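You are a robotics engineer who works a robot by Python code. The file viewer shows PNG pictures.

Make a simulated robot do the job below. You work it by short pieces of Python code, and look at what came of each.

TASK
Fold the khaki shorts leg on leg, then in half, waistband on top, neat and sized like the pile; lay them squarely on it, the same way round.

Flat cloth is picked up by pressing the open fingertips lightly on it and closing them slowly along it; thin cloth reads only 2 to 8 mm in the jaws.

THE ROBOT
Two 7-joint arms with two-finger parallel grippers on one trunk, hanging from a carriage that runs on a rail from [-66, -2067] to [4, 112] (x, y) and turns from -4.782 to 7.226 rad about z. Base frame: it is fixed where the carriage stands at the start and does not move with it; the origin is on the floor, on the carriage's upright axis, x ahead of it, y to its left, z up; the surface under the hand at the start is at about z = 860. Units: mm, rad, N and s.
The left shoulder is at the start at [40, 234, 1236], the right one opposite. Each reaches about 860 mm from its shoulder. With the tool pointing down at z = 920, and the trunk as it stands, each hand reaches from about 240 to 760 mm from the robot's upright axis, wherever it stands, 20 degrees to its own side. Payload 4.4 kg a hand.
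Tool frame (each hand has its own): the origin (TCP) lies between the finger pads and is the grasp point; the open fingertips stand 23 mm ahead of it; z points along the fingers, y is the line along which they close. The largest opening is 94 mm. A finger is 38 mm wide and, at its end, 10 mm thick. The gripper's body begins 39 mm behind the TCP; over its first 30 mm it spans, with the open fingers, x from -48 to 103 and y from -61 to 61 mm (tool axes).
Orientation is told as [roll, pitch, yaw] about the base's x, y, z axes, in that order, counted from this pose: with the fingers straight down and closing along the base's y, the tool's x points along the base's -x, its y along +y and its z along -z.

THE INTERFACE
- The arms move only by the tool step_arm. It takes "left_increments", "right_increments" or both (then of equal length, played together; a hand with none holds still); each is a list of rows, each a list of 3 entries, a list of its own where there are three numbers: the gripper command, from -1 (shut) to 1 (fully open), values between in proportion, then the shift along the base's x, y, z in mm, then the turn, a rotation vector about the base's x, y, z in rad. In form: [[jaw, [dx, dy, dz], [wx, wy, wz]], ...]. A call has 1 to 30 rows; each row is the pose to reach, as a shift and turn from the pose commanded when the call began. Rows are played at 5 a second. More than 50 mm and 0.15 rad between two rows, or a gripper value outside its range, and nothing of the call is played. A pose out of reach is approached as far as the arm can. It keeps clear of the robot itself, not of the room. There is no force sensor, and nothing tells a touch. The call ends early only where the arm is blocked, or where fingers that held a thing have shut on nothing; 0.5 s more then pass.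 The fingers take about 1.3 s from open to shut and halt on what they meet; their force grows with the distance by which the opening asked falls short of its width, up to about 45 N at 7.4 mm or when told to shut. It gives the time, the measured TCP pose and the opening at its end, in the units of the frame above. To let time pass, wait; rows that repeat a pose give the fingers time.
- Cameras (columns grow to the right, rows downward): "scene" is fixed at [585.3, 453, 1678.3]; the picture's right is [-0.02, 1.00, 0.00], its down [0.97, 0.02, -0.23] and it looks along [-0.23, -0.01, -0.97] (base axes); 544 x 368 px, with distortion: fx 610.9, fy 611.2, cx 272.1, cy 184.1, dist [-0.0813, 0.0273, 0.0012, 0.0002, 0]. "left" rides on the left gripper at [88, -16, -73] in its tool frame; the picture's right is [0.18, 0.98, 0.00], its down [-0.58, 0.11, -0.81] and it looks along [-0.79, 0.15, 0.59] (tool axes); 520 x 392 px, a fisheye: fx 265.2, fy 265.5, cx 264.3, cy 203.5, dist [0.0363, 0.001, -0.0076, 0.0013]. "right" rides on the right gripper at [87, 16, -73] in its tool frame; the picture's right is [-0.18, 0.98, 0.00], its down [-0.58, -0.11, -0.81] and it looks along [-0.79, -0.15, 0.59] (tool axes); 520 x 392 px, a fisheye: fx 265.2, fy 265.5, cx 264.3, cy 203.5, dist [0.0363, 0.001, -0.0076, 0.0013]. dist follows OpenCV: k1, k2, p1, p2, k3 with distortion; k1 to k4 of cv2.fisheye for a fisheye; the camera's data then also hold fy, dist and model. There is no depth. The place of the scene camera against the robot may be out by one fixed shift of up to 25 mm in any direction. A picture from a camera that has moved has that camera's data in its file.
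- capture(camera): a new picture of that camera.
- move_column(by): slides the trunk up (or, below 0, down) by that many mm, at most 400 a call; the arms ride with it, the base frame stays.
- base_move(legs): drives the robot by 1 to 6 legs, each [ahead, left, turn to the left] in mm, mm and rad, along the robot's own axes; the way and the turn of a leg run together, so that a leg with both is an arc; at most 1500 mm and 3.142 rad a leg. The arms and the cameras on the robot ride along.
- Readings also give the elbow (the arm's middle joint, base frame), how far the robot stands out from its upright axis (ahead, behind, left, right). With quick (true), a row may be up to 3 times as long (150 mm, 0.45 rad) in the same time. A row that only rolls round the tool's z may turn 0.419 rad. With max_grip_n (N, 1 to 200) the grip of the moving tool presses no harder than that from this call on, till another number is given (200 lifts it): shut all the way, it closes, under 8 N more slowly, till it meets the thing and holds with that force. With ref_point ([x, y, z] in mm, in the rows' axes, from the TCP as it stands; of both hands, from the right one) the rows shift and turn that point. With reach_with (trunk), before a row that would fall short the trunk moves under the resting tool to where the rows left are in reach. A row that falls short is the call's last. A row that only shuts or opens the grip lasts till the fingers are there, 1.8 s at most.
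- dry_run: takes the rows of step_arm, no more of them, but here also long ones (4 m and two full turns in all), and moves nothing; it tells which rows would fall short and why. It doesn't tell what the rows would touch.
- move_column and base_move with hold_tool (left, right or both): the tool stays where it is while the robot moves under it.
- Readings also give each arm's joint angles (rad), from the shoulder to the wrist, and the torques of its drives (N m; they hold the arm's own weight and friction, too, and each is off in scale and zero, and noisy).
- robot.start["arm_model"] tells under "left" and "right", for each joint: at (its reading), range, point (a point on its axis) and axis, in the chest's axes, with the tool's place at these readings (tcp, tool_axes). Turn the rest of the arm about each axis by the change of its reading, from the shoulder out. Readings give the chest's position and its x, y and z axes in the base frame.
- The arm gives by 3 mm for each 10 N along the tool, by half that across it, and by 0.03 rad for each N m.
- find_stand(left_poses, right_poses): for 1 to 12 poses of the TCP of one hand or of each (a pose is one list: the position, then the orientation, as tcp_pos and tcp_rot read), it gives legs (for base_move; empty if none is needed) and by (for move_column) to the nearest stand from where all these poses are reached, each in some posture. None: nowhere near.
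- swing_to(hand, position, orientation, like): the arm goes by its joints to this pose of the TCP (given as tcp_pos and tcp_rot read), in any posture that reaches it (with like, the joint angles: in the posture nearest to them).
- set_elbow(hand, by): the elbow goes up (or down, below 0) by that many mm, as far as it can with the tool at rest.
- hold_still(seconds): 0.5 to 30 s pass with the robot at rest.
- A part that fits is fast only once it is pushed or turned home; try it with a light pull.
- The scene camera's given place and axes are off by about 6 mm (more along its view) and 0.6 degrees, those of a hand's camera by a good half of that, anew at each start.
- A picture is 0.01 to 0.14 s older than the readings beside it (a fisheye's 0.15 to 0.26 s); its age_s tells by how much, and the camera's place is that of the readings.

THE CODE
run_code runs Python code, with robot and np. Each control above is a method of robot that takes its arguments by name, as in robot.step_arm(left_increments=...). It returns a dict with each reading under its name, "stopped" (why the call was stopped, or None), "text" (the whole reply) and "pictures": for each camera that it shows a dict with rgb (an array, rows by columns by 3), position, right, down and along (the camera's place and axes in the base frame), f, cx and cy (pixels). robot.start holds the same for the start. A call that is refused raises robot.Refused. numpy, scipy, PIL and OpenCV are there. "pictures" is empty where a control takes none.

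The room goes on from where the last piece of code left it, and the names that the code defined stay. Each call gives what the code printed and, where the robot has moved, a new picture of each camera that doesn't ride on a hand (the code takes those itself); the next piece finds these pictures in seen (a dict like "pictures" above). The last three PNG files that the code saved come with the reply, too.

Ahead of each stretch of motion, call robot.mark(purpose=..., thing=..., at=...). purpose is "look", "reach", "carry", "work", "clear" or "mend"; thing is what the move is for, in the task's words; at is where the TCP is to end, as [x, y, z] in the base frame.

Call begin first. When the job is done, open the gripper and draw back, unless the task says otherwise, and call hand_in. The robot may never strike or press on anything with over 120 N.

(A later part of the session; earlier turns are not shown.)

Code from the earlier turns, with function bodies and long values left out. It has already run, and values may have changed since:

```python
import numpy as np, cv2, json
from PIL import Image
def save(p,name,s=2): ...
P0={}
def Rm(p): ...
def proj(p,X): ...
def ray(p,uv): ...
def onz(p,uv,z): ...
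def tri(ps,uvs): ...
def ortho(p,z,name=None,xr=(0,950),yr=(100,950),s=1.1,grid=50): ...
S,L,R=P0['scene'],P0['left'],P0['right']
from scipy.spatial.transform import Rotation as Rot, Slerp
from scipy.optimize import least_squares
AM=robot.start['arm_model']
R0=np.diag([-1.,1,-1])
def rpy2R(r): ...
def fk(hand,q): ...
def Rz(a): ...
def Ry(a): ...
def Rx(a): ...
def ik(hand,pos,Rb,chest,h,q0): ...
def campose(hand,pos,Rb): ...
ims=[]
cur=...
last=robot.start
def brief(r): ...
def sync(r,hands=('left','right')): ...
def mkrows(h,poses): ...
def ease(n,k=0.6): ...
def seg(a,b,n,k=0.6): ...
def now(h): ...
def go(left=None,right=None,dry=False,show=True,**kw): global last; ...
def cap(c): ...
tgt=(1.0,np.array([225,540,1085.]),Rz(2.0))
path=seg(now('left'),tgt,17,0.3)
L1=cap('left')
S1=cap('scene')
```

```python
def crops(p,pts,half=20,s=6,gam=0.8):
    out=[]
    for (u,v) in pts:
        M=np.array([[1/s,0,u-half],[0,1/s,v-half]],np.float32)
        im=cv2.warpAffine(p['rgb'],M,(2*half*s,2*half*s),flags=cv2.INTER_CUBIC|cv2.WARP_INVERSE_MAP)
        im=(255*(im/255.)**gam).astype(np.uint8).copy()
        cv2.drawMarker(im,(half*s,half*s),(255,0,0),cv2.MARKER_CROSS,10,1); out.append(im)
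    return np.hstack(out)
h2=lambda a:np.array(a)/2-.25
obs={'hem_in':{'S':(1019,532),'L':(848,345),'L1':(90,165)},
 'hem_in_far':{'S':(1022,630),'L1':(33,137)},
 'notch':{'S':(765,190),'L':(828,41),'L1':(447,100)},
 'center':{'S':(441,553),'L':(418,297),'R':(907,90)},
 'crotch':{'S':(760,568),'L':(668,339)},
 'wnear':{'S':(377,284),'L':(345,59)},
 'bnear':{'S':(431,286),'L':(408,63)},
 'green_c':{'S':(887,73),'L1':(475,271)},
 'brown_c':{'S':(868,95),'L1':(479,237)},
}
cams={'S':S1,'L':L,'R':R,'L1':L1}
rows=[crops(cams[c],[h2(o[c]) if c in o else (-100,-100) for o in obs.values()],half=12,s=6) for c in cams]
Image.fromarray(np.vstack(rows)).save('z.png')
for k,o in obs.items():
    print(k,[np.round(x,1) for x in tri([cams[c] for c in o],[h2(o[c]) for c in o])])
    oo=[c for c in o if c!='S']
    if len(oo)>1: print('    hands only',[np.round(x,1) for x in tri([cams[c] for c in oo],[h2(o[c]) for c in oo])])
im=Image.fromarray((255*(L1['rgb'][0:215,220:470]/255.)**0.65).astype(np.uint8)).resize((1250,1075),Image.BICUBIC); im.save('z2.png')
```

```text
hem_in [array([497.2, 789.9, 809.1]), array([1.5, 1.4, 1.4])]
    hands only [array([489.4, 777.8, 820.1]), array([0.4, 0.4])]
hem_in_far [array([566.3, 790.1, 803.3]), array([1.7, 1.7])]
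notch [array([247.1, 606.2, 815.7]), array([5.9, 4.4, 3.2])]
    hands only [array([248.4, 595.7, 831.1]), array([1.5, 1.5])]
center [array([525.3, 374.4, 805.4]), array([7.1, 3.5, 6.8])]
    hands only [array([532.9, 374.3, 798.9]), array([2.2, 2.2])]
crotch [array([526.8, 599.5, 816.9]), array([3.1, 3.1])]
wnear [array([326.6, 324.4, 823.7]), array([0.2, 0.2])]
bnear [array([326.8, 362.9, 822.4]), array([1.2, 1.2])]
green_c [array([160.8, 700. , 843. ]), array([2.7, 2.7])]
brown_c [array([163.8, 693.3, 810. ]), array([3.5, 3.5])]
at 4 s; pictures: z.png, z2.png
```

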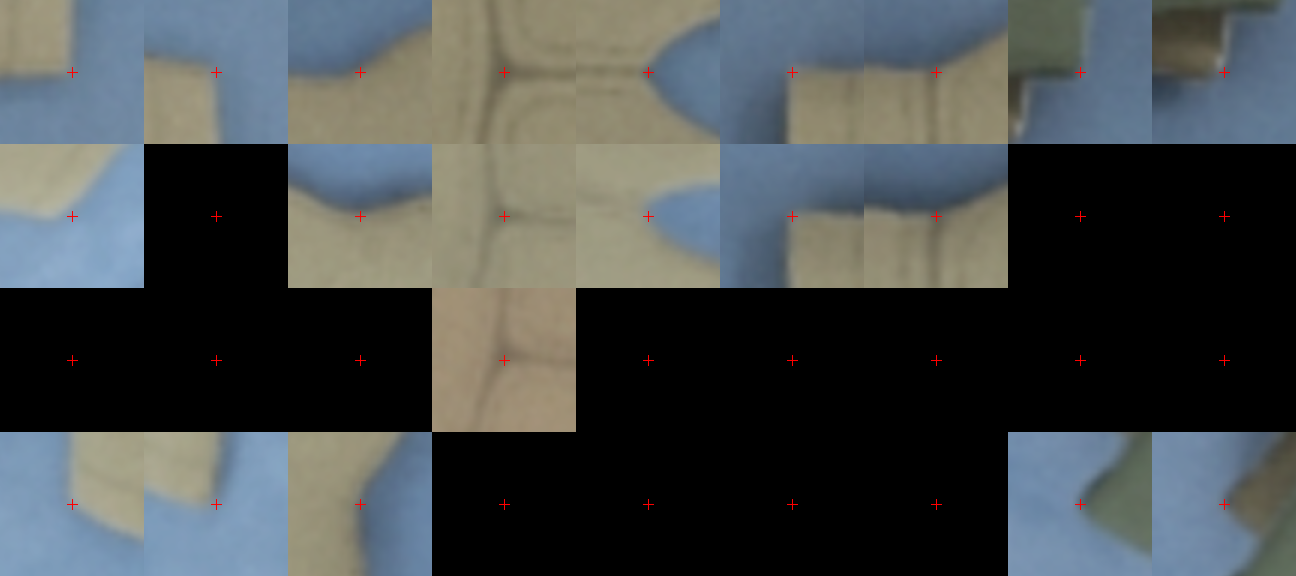

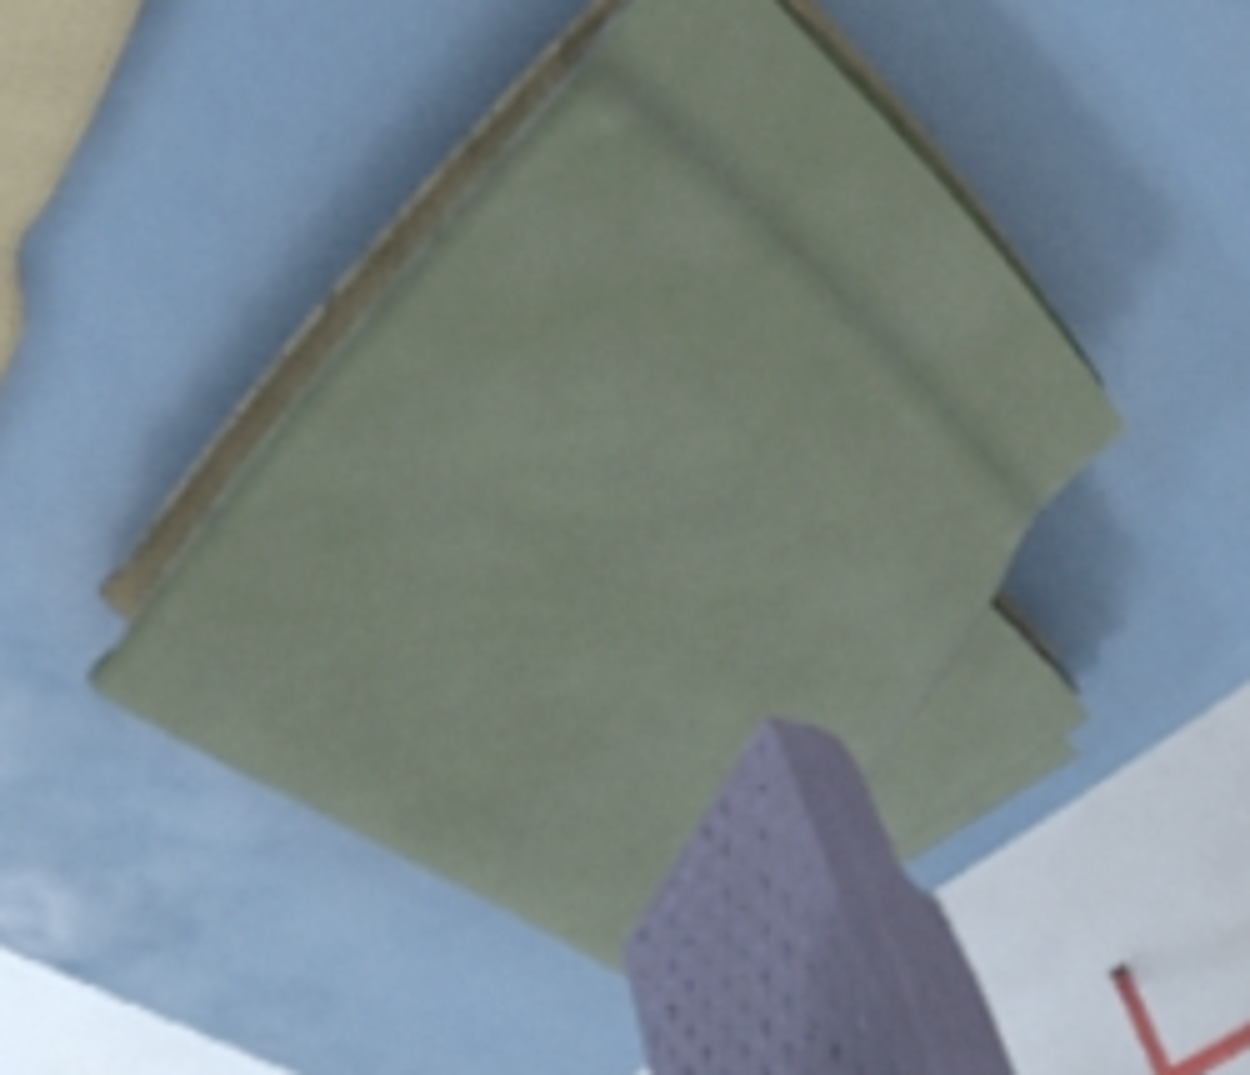

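```python
def pose(tip,Rb): return np.array(tip,float)+Rb@np.array([0,0,23.])   # TCP for a fingertip place
Y90=Rz(np.pi/2)
keys={'left':[((540,725,805),0),((400,715,1000),0),((225,700,1100),0),((350,700,950),.2),((490,700,815),.55)],
      'right':[((531,341,805),0),((400,331,1010),0),((220,315,1115),0),((350,315,965),.2),((495,315,815),.55)]}
for hd in [0.05,0.15,0.3]:
  for cz in [1170,1110]:
    print('heading',hd,'chest',cz)
    for h in ['left','right']:
        q=np.array(last[h+'_joint angles']); 
        if h=='right': q[6]-=1.5
        for tip,t in keys[h]:
            Rb=Ry(t)@Y90
            q,e,er,el=ik(h,pose(tip,Rb),Rb,np.array([4,112,cz]),hd,q)
            print('  ',h,tip,q.round(2),round(e,1),round(er,2),el.round())
print(robot.find_stand(left_poses=[list(pose(t,Ry(a)@Y90))+list(Rot.from_matrix(Ry(a)@Y90).as_euler('xyz')) for t,a in keys['left']],right_poses=[list(pose(t,Ry(a)@Y90))+list(Rot.from_matrix(Ry(a)@Y90).as_euler('xyz')) for t,a in keys['right']])['text'])
```

```text
heading 0.05 chest 1170
   left (540, 725, 805) [-1.1   2.4   0.    1.3   2.63 -0.62  1.24] 61.1 0.07 [ 279.  614. 1267.]
   left (400, 715, 1000) [-0.5   2.43 -0.39  1.66  2.62 -0.77  1.18] 0.0 0.0 [ 177.  608. 1399.]
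   left (225, 700, 1100) [ 0.24  2.52 -0.81  2.06  2.37 -0.95  1.21] 0.0 0.0 [ -27.  583. 1457.]
   left (350, 700, 950) [-0.57  2.38 -0.36  1.74  2.43 -0.84  1.35] 0.0 0.0 [ 184.  623. 1376.]
   left (490, 700, 815) [-1.1   2.48  0.    1.31  2.51 -1.09  1.37] 83.9 0.14 [ 297.  592. 1275.]
   right (531, 341, 805) [ 1.22 -0.35 -1.57  0.72  1.26 -1.39 -0.42] 7.3 0.01 [ 368.   54. 1054.]
   right (400, 331, 1010) [ 1.48 -0.22 -1.4   1.44  1.45 -1.75  0.12] 0.0 0.0 [ 408.    8. 1142.]
   right (220, 315, 1115) [ 1.64 -0.34 -1.24  1.81  1.72 -1.85  0.67] 0.0 0.0 [ 388.   51. 1205.]
   right (350, 315, 965) [ 1.38 -0.17 -1.45  1.54  1.57 -1.69  0.19] 0.0 0.0 [ 408.   -8. 1104.]
   right (495, 315, 815) [ 1.23 -0.35 -1.57  0.53  1.75 -1.65 -0.64] 20.4 0.04 [ 369.   54. 1057.]
heading 0.05 chest 1110
   left (540, 725, 805) [ 0.78  0.72 -0.13  1.01  0.61 -1.83  1.24] 0.0 0.0 [242. 603. 931.]
   left (400, 715, 1000) [ 0.76  1.37 -0.39  1.64  1.44 -1.96  1.68] 0.0 0.0 [  95.  716. 1066.]
   left (225, 700, 1100) [ 1.08  1.98 -0.74  1.98  1.9  -1.83  1.65] 0.0 0.0 [ -88.  695. 1191.]
   left (350, 700, 950) [ 0.97  1.51 -0.88  1.74  1.59 -1.86  1.74] 0.0 0.0 [  62.  723. 1101.]
   left (490, 700, 815) [ 1.23  0.86 -1.32  0.78  1.34 -1.96  1.42] 0.0 0.0 [ 273.  624. 1029.]
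   right (531, 341, 805) [ 1.35 -0.35 -1.61  0.76  1.4  -1.45 -0.39] 0.0 0.0 [ 380.   55. 1035.]
   right (400, 331, 1010) [ 1.65 -0.22 -1.41  1.41  1.62 -1.73  0.12] 0.0 0.0 [ 407.    8. 1142.]
   right (220, 315, 1115) [ 1.86 -0.31 -1.2   1.73  1.9  -1.79  0.61] 0.0 0.0 [ 377.   40. 1220.]
   right (350, 315, 965) [ 1.55 -0.17 -1.44  1.54  1.74 -1.66  0.2 ] 0.0 0.0 [ 414.   -8. 1105.]
   right (495, 315, 815) [ 1.33 -0.35 -1.57  0.56  1.83 -1.72 -0.59] 11.2 0.02 [ 378.   55. 1029.]
heading 0.15 chest 1170
   left (540, 725, 805) [-1.1   2.52  0.04  1.32  2.65 -0.6   1.25] 83.1 0.1 [ 258.  608. 1280.]
   left (400, 715, 1000) [-0.63  2.49 -0.21  1.59  2.63 -0.81  1.2 ] 0.0 0.0 [ 168.  609. 1390.]
   left (225, 700, 1100) [ 0.07  2.52 -0.63  2.02  2.44 -0.92  1.2 ] 0.0 0.0 [ -22.  582. 1464.]
   left (350, 700, 950) [-0.71  2.5  -0.23  1.67  2.54 -0.84  1.29] 0.0 0.0 [ 187.  610. 1374.]
   left (490, 700, 815) [-1.1   2.52  0.13  1.33  2.42 -1.1   1.43] 104.8 0.17 [ 260.  606. 1281.]
   right (531, 341, 805) [ 1.27 -0.23 -1.65  0.83  1.36 -1.37 -0.33] 0.0 0.0 [ 399.   51. 1062.]
   right (400, 331, 1010) [ 1.55 -0.09 -1.48  1.53  1.55 -1.66  0.2 ] 0.0 0.0 [ 434.    7. 1166.]
   right (220, 315, 1115) [ 1.75 -0.23 -1.31  1.86  1.8  -1.73  0.72] 0.0 0.0 [ 407.   54. 1241.]
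   right (350, 315, 965) [ 1.46 -0.05 -1.52  1.62  1.65 -1.58  0.26] 0.0 0.0 [ 437.   -8. 1129.]
   right (495, 315, 815) [ 1.22 -0.32 -1.51  0.43  1.71 -1.69 -0.67] 0.0 0.0 [ 379.   81. 1054.]
heading 0.15 chest 1110
   left (540, 725, 805) [ 0.92  0.58 -0.19  0.87  0.51 -1.8   1.18] 0.0 0.0 [247. 588. 944.]
   left (400, 715, 1000) [ 1.11  1.23 -0.75  1.57  1.41 -1.96  1.67] 0.0 0.0 [  95.  713. 1067.]
   left (225, 700, 1100) [ 1.06  1.74 -0.61  1.95  1.83 -1.96  1.72] 0.0 0.0 [ -75.  713. 1155.]
   left (350, 700, 950) [ 1.09  1.32 -0.92  1.68  1.51 -1.96  1.74] 0.0 0.0 [  66.  719. 1073.]
   left (490, 700, 815) [ 1.28  0.64 -1.3   0.56  1.23 -1.96  1.31] 0.0 0.0 [ 282.  593. 1027.]
   right (531, 341, 805) [ 1.36 -0.19 -1.6   0.94  1.39 -1.46 -0.28] 0.0 0.0 [ 413.   39. 1033.]
   right (400, 331, 1010) [ 1.64 -0.1  -1.41  1.5   1.63 -1.73  0.2 ] 0.0 0.0 [ 432.   10. 1142.]
   right (220, 315, 1115) [ 1.87 -0.23 -1.22  1.78  1.92 -1.77  0.68] 0.0 0.0 [ 397.   50. 1225.]
   right (350, 315, 965) [ 1.55 -0.06 -1.45  1.62  1.75 -1.64  0.28] 0.0 0.0 [ 438.   -5. 1106.]
   right (495, 315, 815) [ 1.3  -0.23 -1.49  0.66  1.77 -1.73 -0.52] 0.0 0.0 [ 403.   52. 1019.]
heading 0.3 chest 1170
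   left (540, 725, 805) [-1.1   2.52  0.27  1.38  2.35 -0.64  1.43] 123.8 0.15 [ 186.  636. 1282.]
   left (400, 715, 1000) [-0.81  2.46  0.19  1.46  2.39 -0.97  1.37] 0.0 0.0 [ 129.  638. 1351.]
   left (225, 700, 1100) [-0.11  2.43 -0.3   1.94  2.37 -0.99  1.31] 0.0 0.0 [ -44.  604. 1444.]
   left (350, 700, 950) [-0.86  2.52  0.09  1.55  2.4  -0.98  1.39] 0.0 0.0 [ 149.  629. 1345.]
   left (490, 700, 815) [-1.1   2.52  0.34  1.39  2.24 -1.14  1.52] 145.2 0.24 [ 187.  635. 1284.]
   right (531, 341, 805) [ 1.28  0.01 -1.63  1.07  1.34 -1.38 -0.18] 0.0 0.0 [ 445.   33. 1059.]
   right (400, 331, 1010) [ 1.55  0.08 -1.48  1.66  1.56 -1.66  0.31] 0.0 0.0 [ 470.   13. 1166.]
   right (220, 315, 1115) [ 1.76 -0.11 -1.32  1.94  1.83 -1.71  0.82] 0.0 0.0 [ 435.   75. 1247.]
   right (350, 315, 965) [ 1.46  0.11 -1.52  1.75  1.66 -1.56  0.36] 0.0 0.0 [ 472.   -0. 1130.]
   right (495, 315, 815) [ 1.21 -0.   -1.49  0.84  1.75 -1.62 -0.44] 0.0 0.0 [ 438.   35. 1041.]
heading 0.3 chest 1110
   left (540, 725, 805) [-1.1   2.52  0.35  1.29  2.35 -0.78  1.41] 89.9 0.12 [ 187.  635. 1224.]
   left (400, 715, 1000) [-0.72  2.44  0.24  1.44  2.36 -1.11  1.38] 0.0 0.0 [ 108.  636. 1309.]
   left (225, 700, 1100) [-0.    2.39 -0.2   1.87  2.35 -1.21  1.34] 0.0 0.0 [ -73.  605. 1379.]
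   left (350, 700, 950) [-0.74  2.52  0.09  1.55  2.41 -1.1   1.38] 0.0 0.0 [ 127.  623. 1315.]
   left (490, 700, 815) [-1.1   2.52  0.42  1.32  2.23 -1.28  1.51] 116.4 0.2 [ 188.  633. 1225.]
   right (531, 341, 805) [ 1.36  0.04 -1.58  1.16  1.38 -1.47 -0.14] 0.0 0.0 [ 457.   25. 1030.]
   right (400, 331, 1010) [ 1.64  0.07 -1.41  1.63  1.65 -1.73  0.31] 0.0 0.0 [ 468.   16. 1141.]
   right (220, 315, 1115) [ 1.88 -0.11 -1.24  1.86  1.95 -1.75  0.78] 0.0 0.0 [ 424.   69. 1231.]
   right (350, 315, 965) [ 1.55  0.11 -1.45  1.74  1.76 -1.62  0.38] 0.0 0.0 [ 473.    2. 1107.]
   right (495, 315, 815) [ 1.29  0.04 -1.47  0.97  1.81 -1.68 -0.35] 0.0 0.0 [ 453.   21. 1009.]
legs: None
by: None
at 4 s; pictures: scene
```

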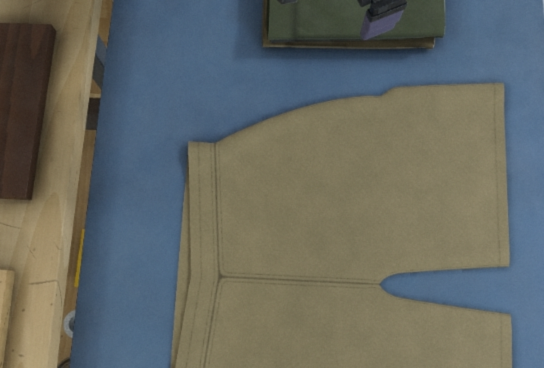

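```python
def drystand(left,right,xy,hd,cz):
    c0=np.array(last['chest position']); h0=np.arctan2(last['chest axes'][0][1],last['chest axes'][0][0])
    D=Rz(h0-hd); c=np.array([xy[0],xy[1],cz])
    T=lambda ps:[(j,D@(np.array(p)-c)+c0,D@Rb) for j,p,Rb in ps] if ps else None
    return go(T(left),T(right),dry=True)
def kp(lst,Rb0=Y90): return [(1.0,pose(t,Ry(a)@Rb0),Ry(a)@Rb0) for t,a in lst]
kl=kp([((540,725,880),0),((540,725,805),0),((480,720,900),0),((380,710,1030),0),((225,700,1100),0),((350,700,950),.2),((485,700,815),.45)])
kr=kp([((531,341,880),0),((531,341,805),0),((480,336,910),0),((380,326,1045),0),((220,315,1115),0),((350,315,965),.2),((490,315,815),.45)])
for hd in [0.05,0.15]:
    for cz in [1160,1120,1080]:
        print('---',hd,cz); drystand(kl,kr,(4,112),hd,cz)
```

```text
--- 0.05 1160
left hand would fall short: row 2, 3, 7 (row 2: joint 1, 5 at its end (1 is at the shoulder); short by 74.0 mm and 0.0 rad; another posture of the arm reaches the last pose; with reach_with the robot looks for a place from which the rows are in reach)
--- 0.05 1120
left hand would fall short: row 2, 7 (row 2: joint 1, 5 at its end (1 is at the shoulder); short by 35.0 mm and 0.0 rad; another posture of the arm reaches the last pose; with reach_with the robot looks for a place from which the rows are in reach)
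--- 0.05 1080
left hand would fall short: row 7 (row 7: joint 1 at its end (1 is at the shoulder); short by 10.0 mm and 0.017 rad; another posture of the arm reaches the last pose; with reach_with the robot looks for a place from which the rows are in reach)
--- 0.15 1160
left hand would fall short: row 1, 2, 3, 7 (row 1: joint 1, 2 at its end (1 is at the shoulder); short by 27.0 mm and 0.035 rad; another posture of the arm reaches the last pose; with reach_with the robot looks for a place from which the rows are in reach)
--- 0.15 1120
left hand would fall short: row 1, 2, 3, 7 (row 1: joint 1, 2 at its end (1 is at the shoulder); short by 4.0 mm and 0.0 rad; another posture of the arm reaches the last pose; with reach_with the robot looks for a place from which the rows are in reach)
--- 0.15 1080
left hand would fall short: row 2, 7 (row 2: joint 1, 2 at its end (1 is at the shoulder); short by 39.0 mm and 0.0 rad; another posture of the arm reaches the last pose; with reach_with the robot looks for a place from which the rows are in reach)
at 4 s; pictures: scene
```

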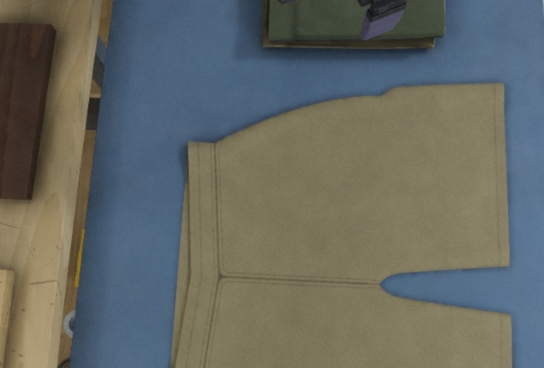

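```python
robot.mark(purpose='reach',thing='the khaki shorts',at=[540,725,828])
r=robot.base_move(legs=[[4,111,0.125]]); last=r; brief(r); print(r['chest axes']); sync(r)
def chest():
    return np.array(last['chest position'],float),np.arctan2(last['chest axes'][0][1],last['chest axes'][0][0])
c,hd=chest()
for q0 in ([1.1,0.7,-0.7,0.9,1.0,-1.8,1.3],[1.3,0.8,-1.2,0.9,1.3,-1.8,1.3]):
    print(ik('left',(540,725,1010),Y90,c,hd,np.array(q0)))
L2=cap('left'); R2=cap('right'); S2=cap('scene'); save(L2,'left.png'); save(R2,'right.png')
```

```text
t 5.6 stopped None
left [159.3, 672.4, 1084.8] [-0.004, 0.0, 2.122] w 93.9 elb [-140.0, 667.0, 1115.0] 
   q [-0.824, 1.038, 1.171, 2.264, 1.454, -1.997, 2.208] tq [0.04, 10.18, 5.11, 2.46, -0.03, 0.12, -0.16]
right [459.6, 250.0, 1104.5] [0.002, 0.003, 0.126] w 93.9 elb [445.0, -74.0, 1230.0] 
   q [1.543, 0.089, -1.452, 1.588, 1.548, -1.686, 1.497] tq [23.57, 0.46, 11.82, 1.71, 0.31, 0.06, -0.26]
base [4.7, 110.0, 0.127] chest [3.4, 108.5, 1236.6]
[[0.9922, 0.1245, 0.0], [-0.1245, 0.9922, -0.0005], [-0.0001, 0.0004, 1.0]]
(array([ 1.06674074,  0.81286229, -0.66486063,  0.94879264,  0.98178221,
       -1.76258357,  1.3658446 ]), np.float64(0.0009970152373827233), np.float64(2.329129754547195e-06), array([ 229.19065366,  633.78834924, 1127.00618176]))
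(array([ 1.24882623,  0.90805541, -1.12801342,  0.94880019,  1.30366185,
       -1.60439328,  1.43837745]), np.float64(0.0013839436219081926), np.float64(4.717923390679571e-06), array([ 221.22303626,  652.06025039, 1169.29995368]))
at 6 s; pictures: scene, left.png, right.png
```

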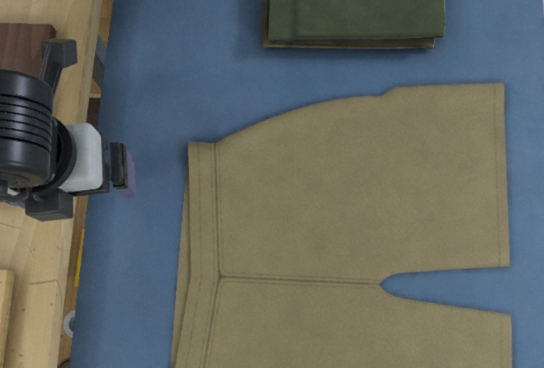

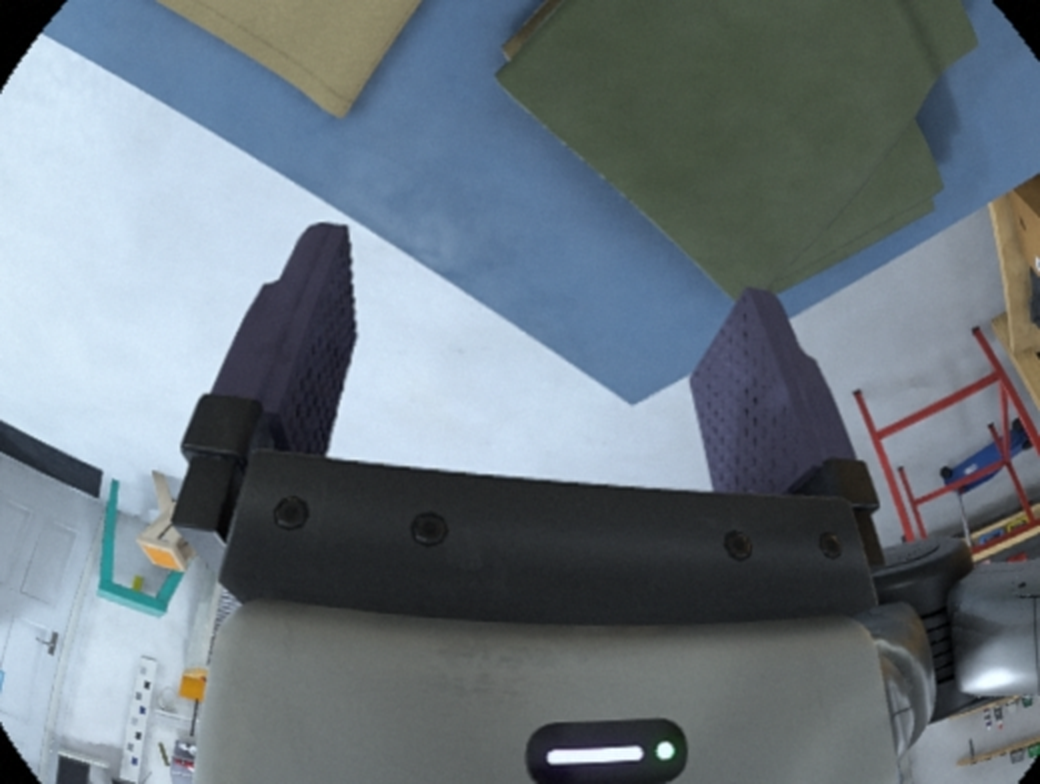

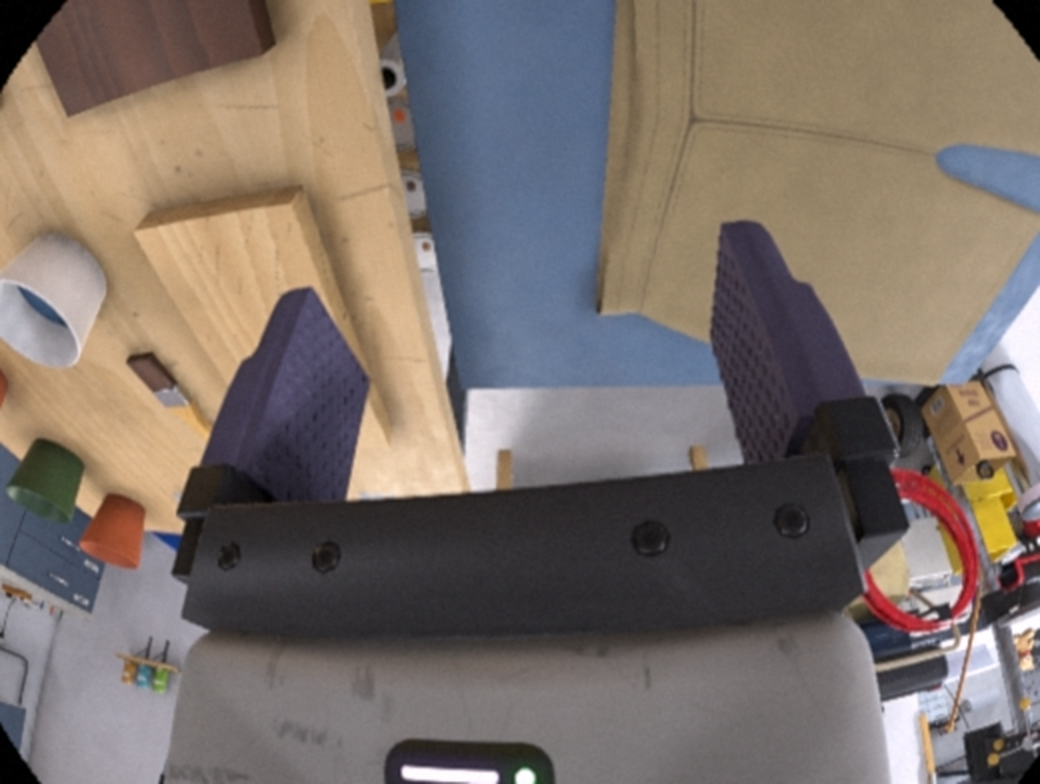

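```python
qa=np.array(last['left_joint angles']); qb=ik('left',(540,715,1010),Y90,c,hd,np.array([1.2,0.88,-1.0,0.95,1.2,-1.65,1.4]))[0]
P=np.array([np.r_[Rz(hd)@fk('left',qa+(qb-qa)*s)[0]+c,Rz(hd)@fk('left',qa+(qb-qa)*s)[2][3]+c] for s in np.linspace(0,1,7)])
print(P.round())
if P[:,2].min()>940:
    robot.mark(purpose='reach',thing='the khaki shorts',at=[540,720,828])
    try:
        r=robot.swing_to(hand='left',position=[540,715,1010],orientation=[0,0,float(np.pi/2)],like=qb.round(3).tolist()); last=r; brief(r)
        cur['left']=dict(j=1.0,p=np.array([540,715,1010.]),R=Y90)
    except robot.Refused as e: print('refused',e)
```

```text
[[ 159.  672. 1085. -140.  666. 1115.]
 [ 216.  686. 1033.  -92.  665. 1069.]
 [ 287.  684.  987.  -28.  664. 1040.]
 [ 363.  672.  957.   43.  662. 1035.]
 [ 435.  664.  948.  113.  659. 1053.]
 [ 496.  675.  963.  175.  654. 1095.]
 [ 540.  715. 1010.  220.  649. 1155.]]
t 10.5 stopped None
left [539.6, 715.7, 1009.8] [-0.002, 0.003, 1.567] w 93.9 elb [220.0, 649.0, 1150.0] 
   q [1.157, 0.885, -0.941, 0.991, 1.192, -1.672, 1.447] tq [19.14, 5.07, 5.01, 4.21, 0.0, 0.06, -0.17]
right [459.4, 250.7, 1104.5] [0.002, 0.003, 0.126] w 93.9 elb [445.0, -74.0, 1229.0] 
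   q [1.543, 0.089, -1.452, 1.588, 1.548, -1.686, 1.497] tq [23.98, 0.34, 12.54, 1.25, 0.21, -0.03, -0.32]
base [4.7, 110.2, 0.127] chest [3.3, 109.1, 1236.4]
at 10 s; pictures: scene
```

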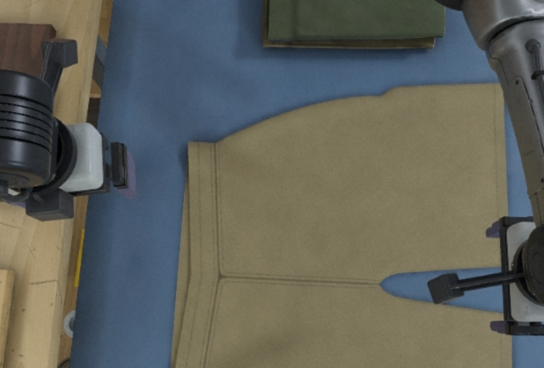

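```python
L3=cap('left')
jw=lambda w: w/93.9*2-1
robot.mark(purpose='reach',thing='the khaki shorts',at=[531,341,828])
r=go(right=seg(now('right'),(jw(70),np.array([530,340,1010.]),Y90),12,0.3))
R3=cap('right')
r=robot.move_column(by=-115); last=r; brief(r)
for h in cur: cur[h]['p'][2]-=115
L4=cap('left'); R4=cap('right'); S4=cap('scene'); save(L4,'left.png'); save(R4,'right.png')
```

```text
t 13.6 stopped None
left [539.7, 715.9, 1010.0] [-0.002, 0.003, 1.567] w 93.9 elb [220.0, 649.0, 1150.0] 
   q [1.157, 0.885, -0.941, 0.993, 1.192, -1.672, 1.447] tq [18.98, 4.67, 4.57, 3.87, -0.04, 0.08, -0.21]
right [530.1, 340.9, 1009.7] [0.0, 0.003, 1.569] w 69.0 elb [411.0, 37.0, 1190.0] 
   q [1.443, -0.22, -1.566, 0.946, 1.449, -1.529, -0.276] tq [25.01, -0.36, 9.68, 2.01, 0.24, 0.05, -0.11]
base [4.7, 110.2, 0.127] chest [3.3, 109.2, 1235.8]
t 15.6 stopped None
left [540.4, 715.6, 896.7] [-0.003, 0.003, 1.567] w 93.9 elb [220.0, 649.0, 1035.0] 
   q [1.161, 0.885, -0.939, 0.995, 1.192, -1.676, 1.449] tq [18.33, 4.3, 4.19, 3.49, -0.04, 0.19, -0.26]
right [530.1, 341.1, 895.9] [0.0, 0.003, 1.569] w 69.0 elb [412.0, 37.0, 1078.0] 
   q [1.45, -0.22, -1.576, 0.949, 1.463, -1.522, -0.272] tq [24.63, -2.44, 9.47, 1.45, 0.12, 0.08, -0.33]
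base [4.7, 110.2, 0.127] chest [3.6, 109.4, 1120.8]
at 16 s; pictures: scene, left.png, right.png
```

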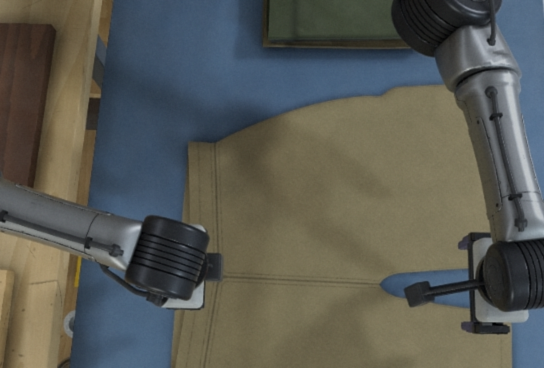

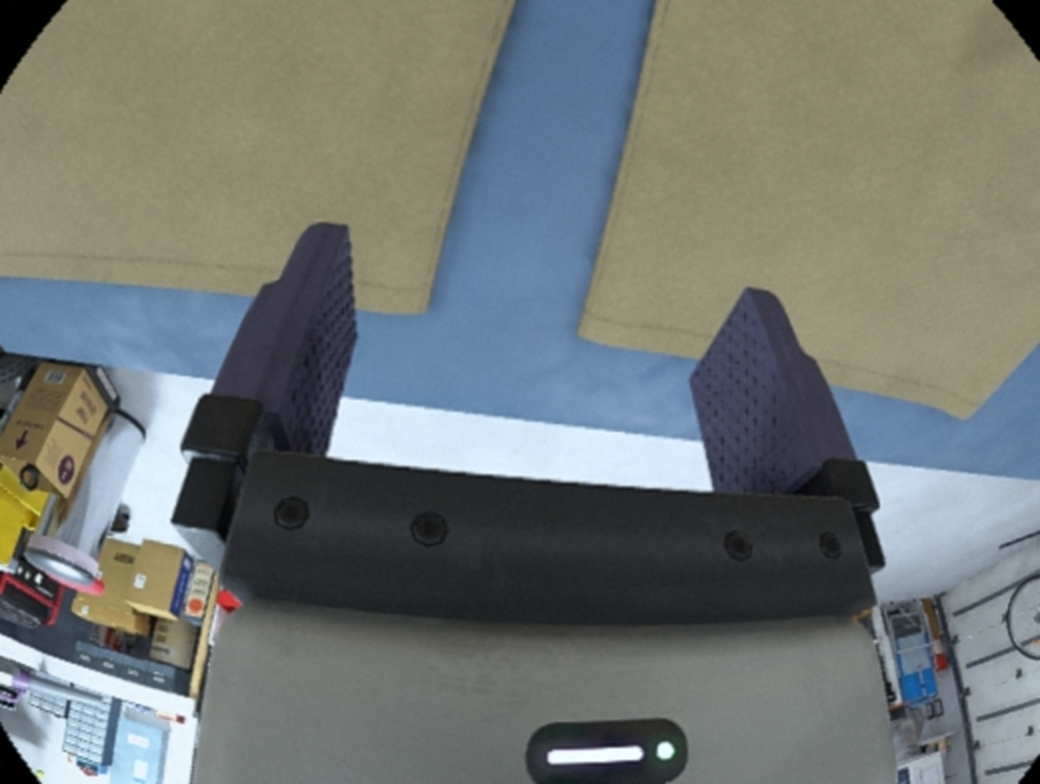

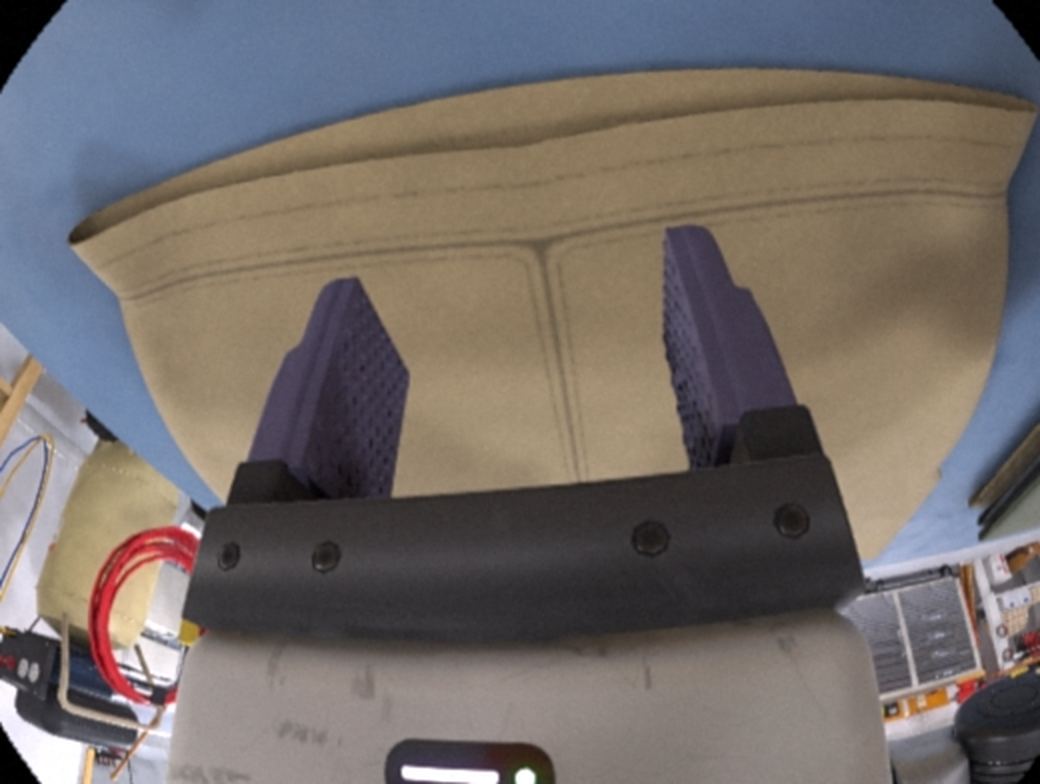

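```python
save(L3,'left.png'); save(R3,'right.png')
```

```text
at 16 s; pictures: left.png, right.png
```

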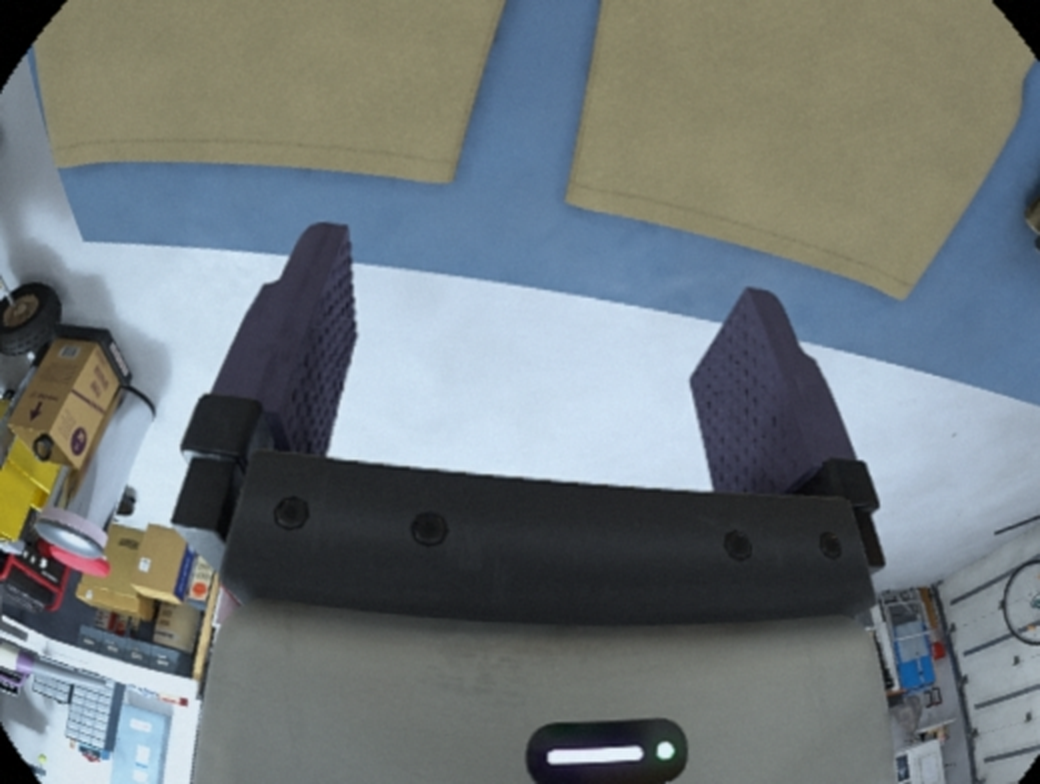

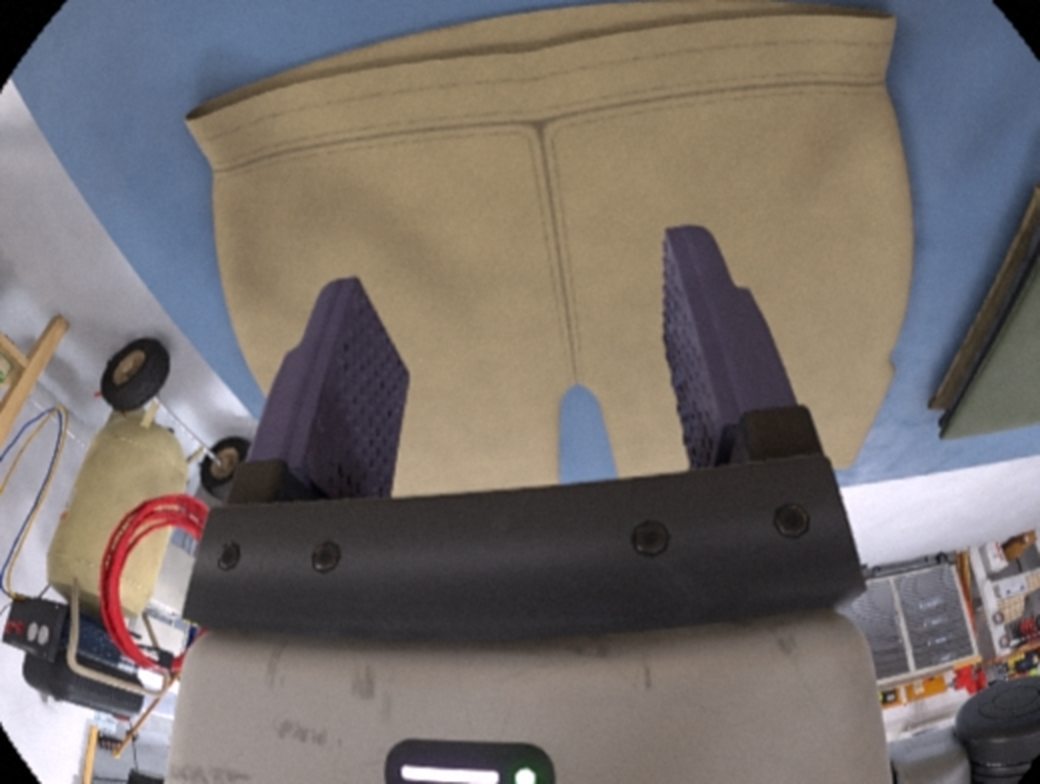

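```python
cams={'S':S1,'L':L,'R':R,'L1':L1,'L2':L2,'R2':R2,'L3':L3,'R3':R3,'L4':L4,'R4':R4}
obs={'hem_in':{'S':(1019,532),'L':(846,346),'L1':(90,165),'L3':(566,203),'L4':(579,336)},
 'hem_in_far':{'S':(1022,629),'L1':(33,138),'L3':(453,183),'L4':(428,314)},
 'hem_out':{'S':(1008,166),'L2':(343,118),'L3':(905,300),'L4':(967,420)},
 'center':{'S':(441,553),'L':(417,297),'R':(907,90),'R2':(693,121),'R3':(541,125),'R4':(542,245)},
 'crotch':{'S':(760,568),'L':(668,339),'R2':(935,158),'R3':(578,384)},
 'wnear':{'S':(376,283),'L':(344,58),'R3':(895,17),'R4':(1036,109)},
 'bnear':{'S':(431,285),'L':(408,62),'R3':(886,83),'R4':(1007,194)},
 'wfar':{'R2':(601,314),'R3':(186,119),'R4':(70,243)},
 'bfar':{'R2':(641,313),'R3':(213,171),'R4':(120,298)},
 'green_c':{'S':(887,73),'L1':(475,271),'L2':(495,75),'R3':(941,438)},
 'brown_c':{'S':(868,95),'L1':(479,237),'L2':(502,48),'R3':(929,406)},
 'tcorner':{'L1':(636,462),'L2':(633,404)},
 'g_wout':{'L1':(889,171),'L2':(977,43)},
 'g_hem1':{'L1':(874,287),'L2':(944,186)},
 'g_hem2':{'L1':(871,301),'L2':(935,209)},
}
names=list(obs)
def adj(p,e):
    q=dict(p); M=Rm(p); q['position']=p['position']+e[:3]@M
    M2=Rot.from_rotvec(e[3:6]).as_matrix()@M; q['right'],q['down'],q['along']=M2; return q
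X0=np.array([tri([cams[c] for c in o],[h2(o[c]) for c in o])[0] for o in obs.values()])
sig={'S':np.r_[[15]*3,[.008]*3],'L':np.r_[[2.2]*3,[.005]*3],'R':np.r_[[2.2]*3,[.005]*3]}
def res(x):
    E={'S':x[:6],'L':x[6:12],'R':x[12:18]}; X=x[18:].reshape(-1,3); out=[]
    C={c:adj(cams[c],E[c[0]]) for c in cams}
    for i,k in enumerate(names):
        for c,uv in obs[k].items(): out+=list((proj(C[c],X[i])-h2(uv))/0.7)
    for k in E: out+=list(E[k]/sig[k])
    return np.array(out)
s=least_squares(res,np.r_[np.zeros(18),X0.ravel()],loss='soft_l1',x_scale='jac')
cov=np.linalg.inv(s.jac.T@s.jac); sd=np.sqrt(np.diag(cov))
E={'S':s.x[:6],'L':s.x[6:12],'R':s.x[12:18]}; print({k:v.round(3) for k,v in E.items()})
for i,k in enumerate(names): print(k,s.x[18+3*i:21+3*i].round(1),sd[18+3*i:21+3*i].round(1))
print(np.sqrt(np.mean(res(s.x)**2)), np.abs(res(s.x)).max())
fix=lambda p,k: adj(p,E[k])
a=ortho(fix(L4,'L'),806,None,xr=(430,650),yr=(640,860),s=3,grid=20); b=ortho(fix(R4,'R'),806,None,xr=(430,650),yr=(270,490),s=3,grid=20)
Image.fromarray(np.hstack([b,a])).save('z.png')
```

```text
{'S': array([-6.396e+00, -2.740e-01, -5.463e+00,  9.000e-03, -1.000e-03,
       -1.000e-03]), 'L': array([-7.860e-01, -1.102e+00, -6.160e-01, -1.000e-03,  3.000e-03,
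        3.000e-03]), 'R': array([ 2.307e+00, -1.033e+00, -3.250e+00,  5.000e-03, -2.000e-03,
        1.000e-03])}
hem_in [505.  791.6 800.8] [0.9 1.4 2.5]
hem_in_far [573.6 789.9 800.6] [0.9 2.  3. ]
hem_out [223.  800.  803.6] [1.5 1.7 2.7]
center [528.1 371.8 804.9] [0.9 0.9 2.5]
crotch [534.6 598.9 805.8] [1.1 1.4 2.7]
wnear [329.7 316.8 808.9] [0.9 0.7 2.4]
bnear [329.6 357.1 808.9] [0.9 0.7 2.4]
wfar [713.9 305.2 819.7] [2.6 1.4 3.2]
bfar [722.4 344.7 811. ] [2.9 1.6 3.4]
green_c [168.2 694.3 848.2] [1.1 1.2 2.9]
brown_c [170.7 688.  813.4] [1.1 1.4 3. ]
tcorner [-187.2  880.8  799.3] [11.   8.4  9.6]
g_wout [-12.3 435.6 841.8] [2.8 1.6 3.9]
g_hem1 [-107.5  502.5  841.4] [4.2 1.5 4.4]
g_hem2 [-134.5  514.1  831.3] [4.8 1.5 4.7]
0.7056953831686146 3.139938416538887
at 16 s; pictures: z.png
```

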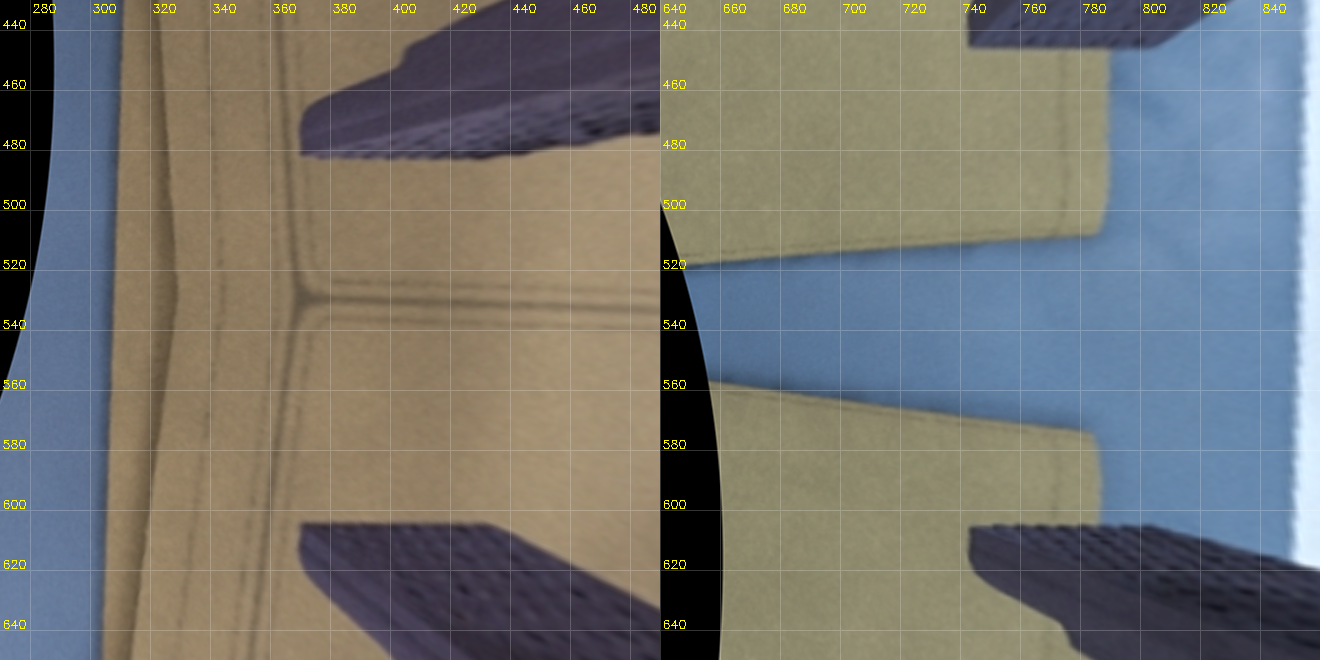

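```python
YF=Rz(np.radians(88.5))
def jac(h,q):
    c,hd=chest(); p0=fk(h,q)[0]; J=np.zeros((3,7))
    for i in range(7):
        d=np.zeros(7); d[i]=1e-4; J[:,i]=Rz(hd)@(fk(h,q+d)[0]-p0)/1e-4/1000
    return J
def dforce(h,r0,r1):
    J=jac(h,np.array(r1[h+'_joint angles'])); dt=np.array(r1[h+'_joint torques'])-np.array(r0[h+'_joint torques'])
    return float(J[2]@dt/(J[2]@J[2]))
robot.mark(purpose='reach',thing='the khaki shorts',at=[539,722,824])
ra=go(left=seg(now('left'),(1.0,np.array([539.5,722,834.]),YF),6,1),right=seg(now('right'),(jw(70),np.array([528.5,340,835.]),YF),6,1))
L5=cap('left'); R5=cap('right'); save(L5,'left.png'); save(R5,'right.png')
go(kl[1:],kr[1:],dry=True)
```

```text
t 17.2 stopped None
left [539.1, 721.8, 834.0] [-0.002, 0.0, 1.545] w 93.9 elb [223.0, 639.0, 1011.0] 
   q [1.079, 0.848, -0.939, 0.906, 1.169, -1.56, 1.377] tq [18.91, 6.38, 4.52, 4.37, 0.02, 0.14, -0.18]
right [528.3, 341.0, 835.2] [0.0, 0.005, 1.545] w 69.0 elb [402.0, 44.0, 1043.0] 
   q [1.354, -0.241, -1.613, 0.885, 1.4, -1.452, -0.279] tq [24.31, -2.33, 9.22, 2.89, 0.1, 0.13, -0.18]
base [4.7, 110.2, 0.127] chest [3.3, 109.1, 1120.7]
every row is in reach
at 17 s; pictures: scene, left.png, right.png
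```

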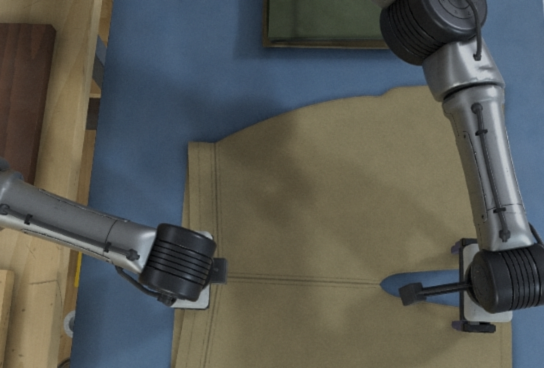

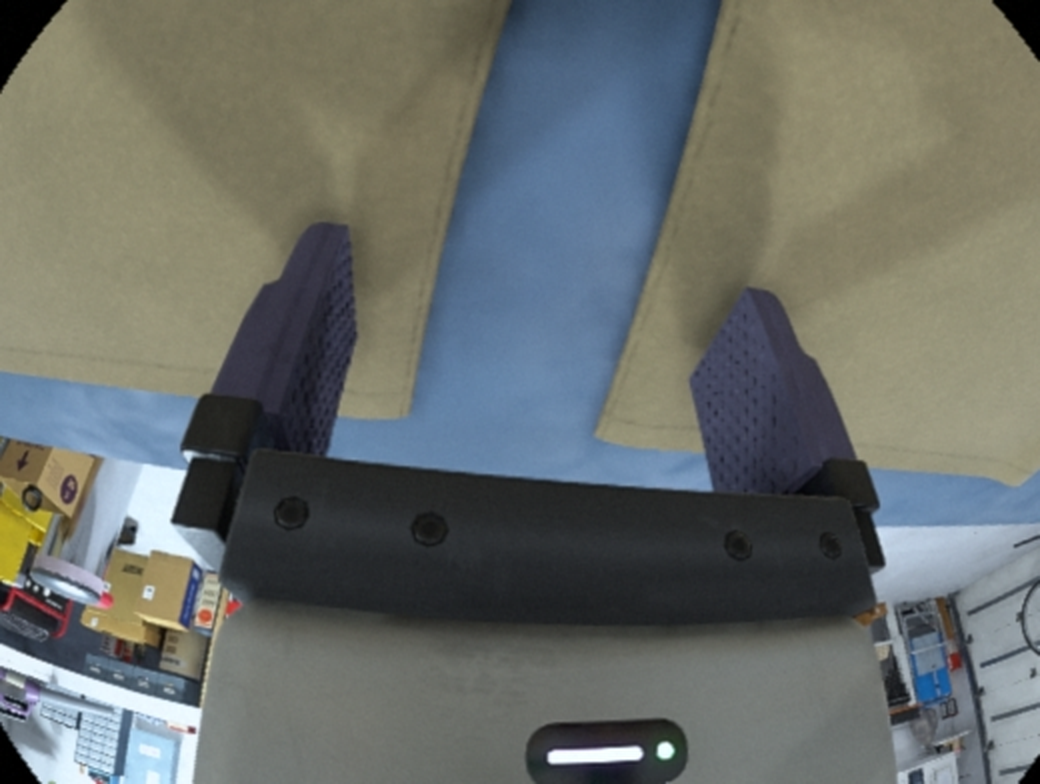

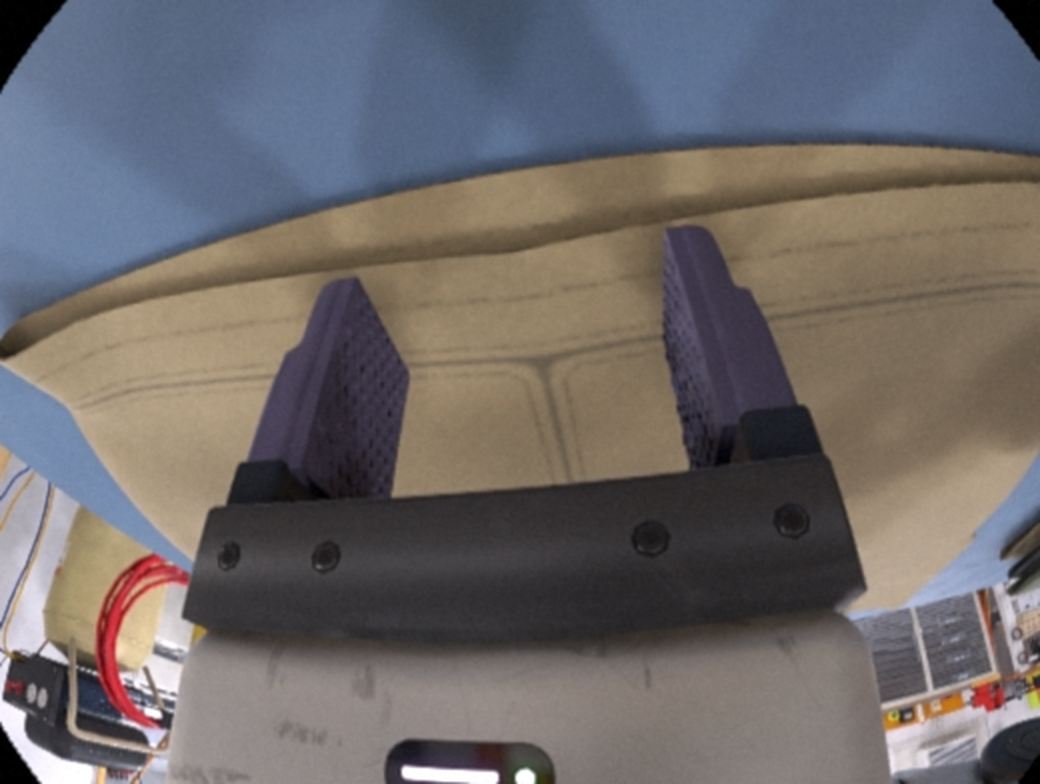

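```python
def down(dl,dr,n=2):
    a={}
    for h,d in (('left',dl),('right',dr)):
        if d: a[h]=seg(now(h),(cur[h]['j'],cur[h]['p']+[0,0,-d],cur[h]['R']),n,0)
    r=go(show=False,**a)
    for h in ['left','right']: print(h,'cmd',cur[h]['p'][2].round(1),'meas',r[h+'_tcp_pos'],r[h+'_tcp_rot'],'dF',round(dforce(h,ra,r),1))
    return r
r=down(8,9,3)
r=down(3,3)
```

```text
left cmd 826.0 meas [539.1, 722.0, 826.2] [-0.002, 0.0, 1.545] dF -1.1
right cmd 826.0 meas [528.3, 341.0, 826.7] [0.0, 0.005, 1.546] dF 0.7
left cmd 823.0 meas [539.4, 722.2, 825.4] [0.0, 0.0, 1.545] dF -3.6
right cmd 823.0 meas [528.6, 341.3, 825.9] [0.002, 0.005, 1.546] dF -2.8
at 19 s; pictures: scene
```

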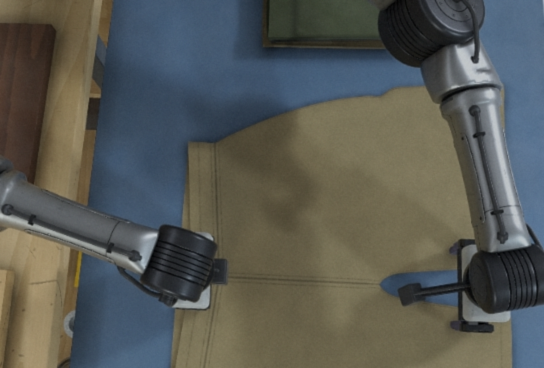

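```python
def jaws(h,ws): return [(max(-1,jw(w)),cur[h]['p'].copy(),cur[h]['R']) for w in ws]
robot.mark(purpose='work',thing='the khaki shorts',at=[539,722,824])
r=go(left=jaws('left',np.linspace(94,44,10)[1:]),right=jaws('right',np.linspace(70,32,10)[1:]))
L6=cap('left'); R6=cap('right'); save(L6,'left.png'); save(R6,'right.png')
```

```text
t 23.5 stopped None
left [540.5, 722.9, 825.5] [-0.002, 0.003, 1.544] w 43.3 elb [225.0, 635.9, 1008.0] 
   q [1.07, 0.836, -0.935, 0.88, 1.166, -1.545, 1.363] tq [17.08, 5.8, 3.27, 3.33, -0.16, 0.2, -0.19]
right [528.7, 342.2, 825.8] [-0.002, -0.005, 1.545] w 30.9 elb [401.0, 44.0, 1037.0] 
   q [1.335, -0.241, -1.613, 0.878, 1.386, -1.431, -0.283] tq [21.18, -1.94, 7.88, 2.09, 0.21, 0.04, -0.09]
base [4.7, 110.2, 0.127] chest [3.9, 109.5, 1120.8]
at 24 s; pictures: scene, left.png, right.png
```

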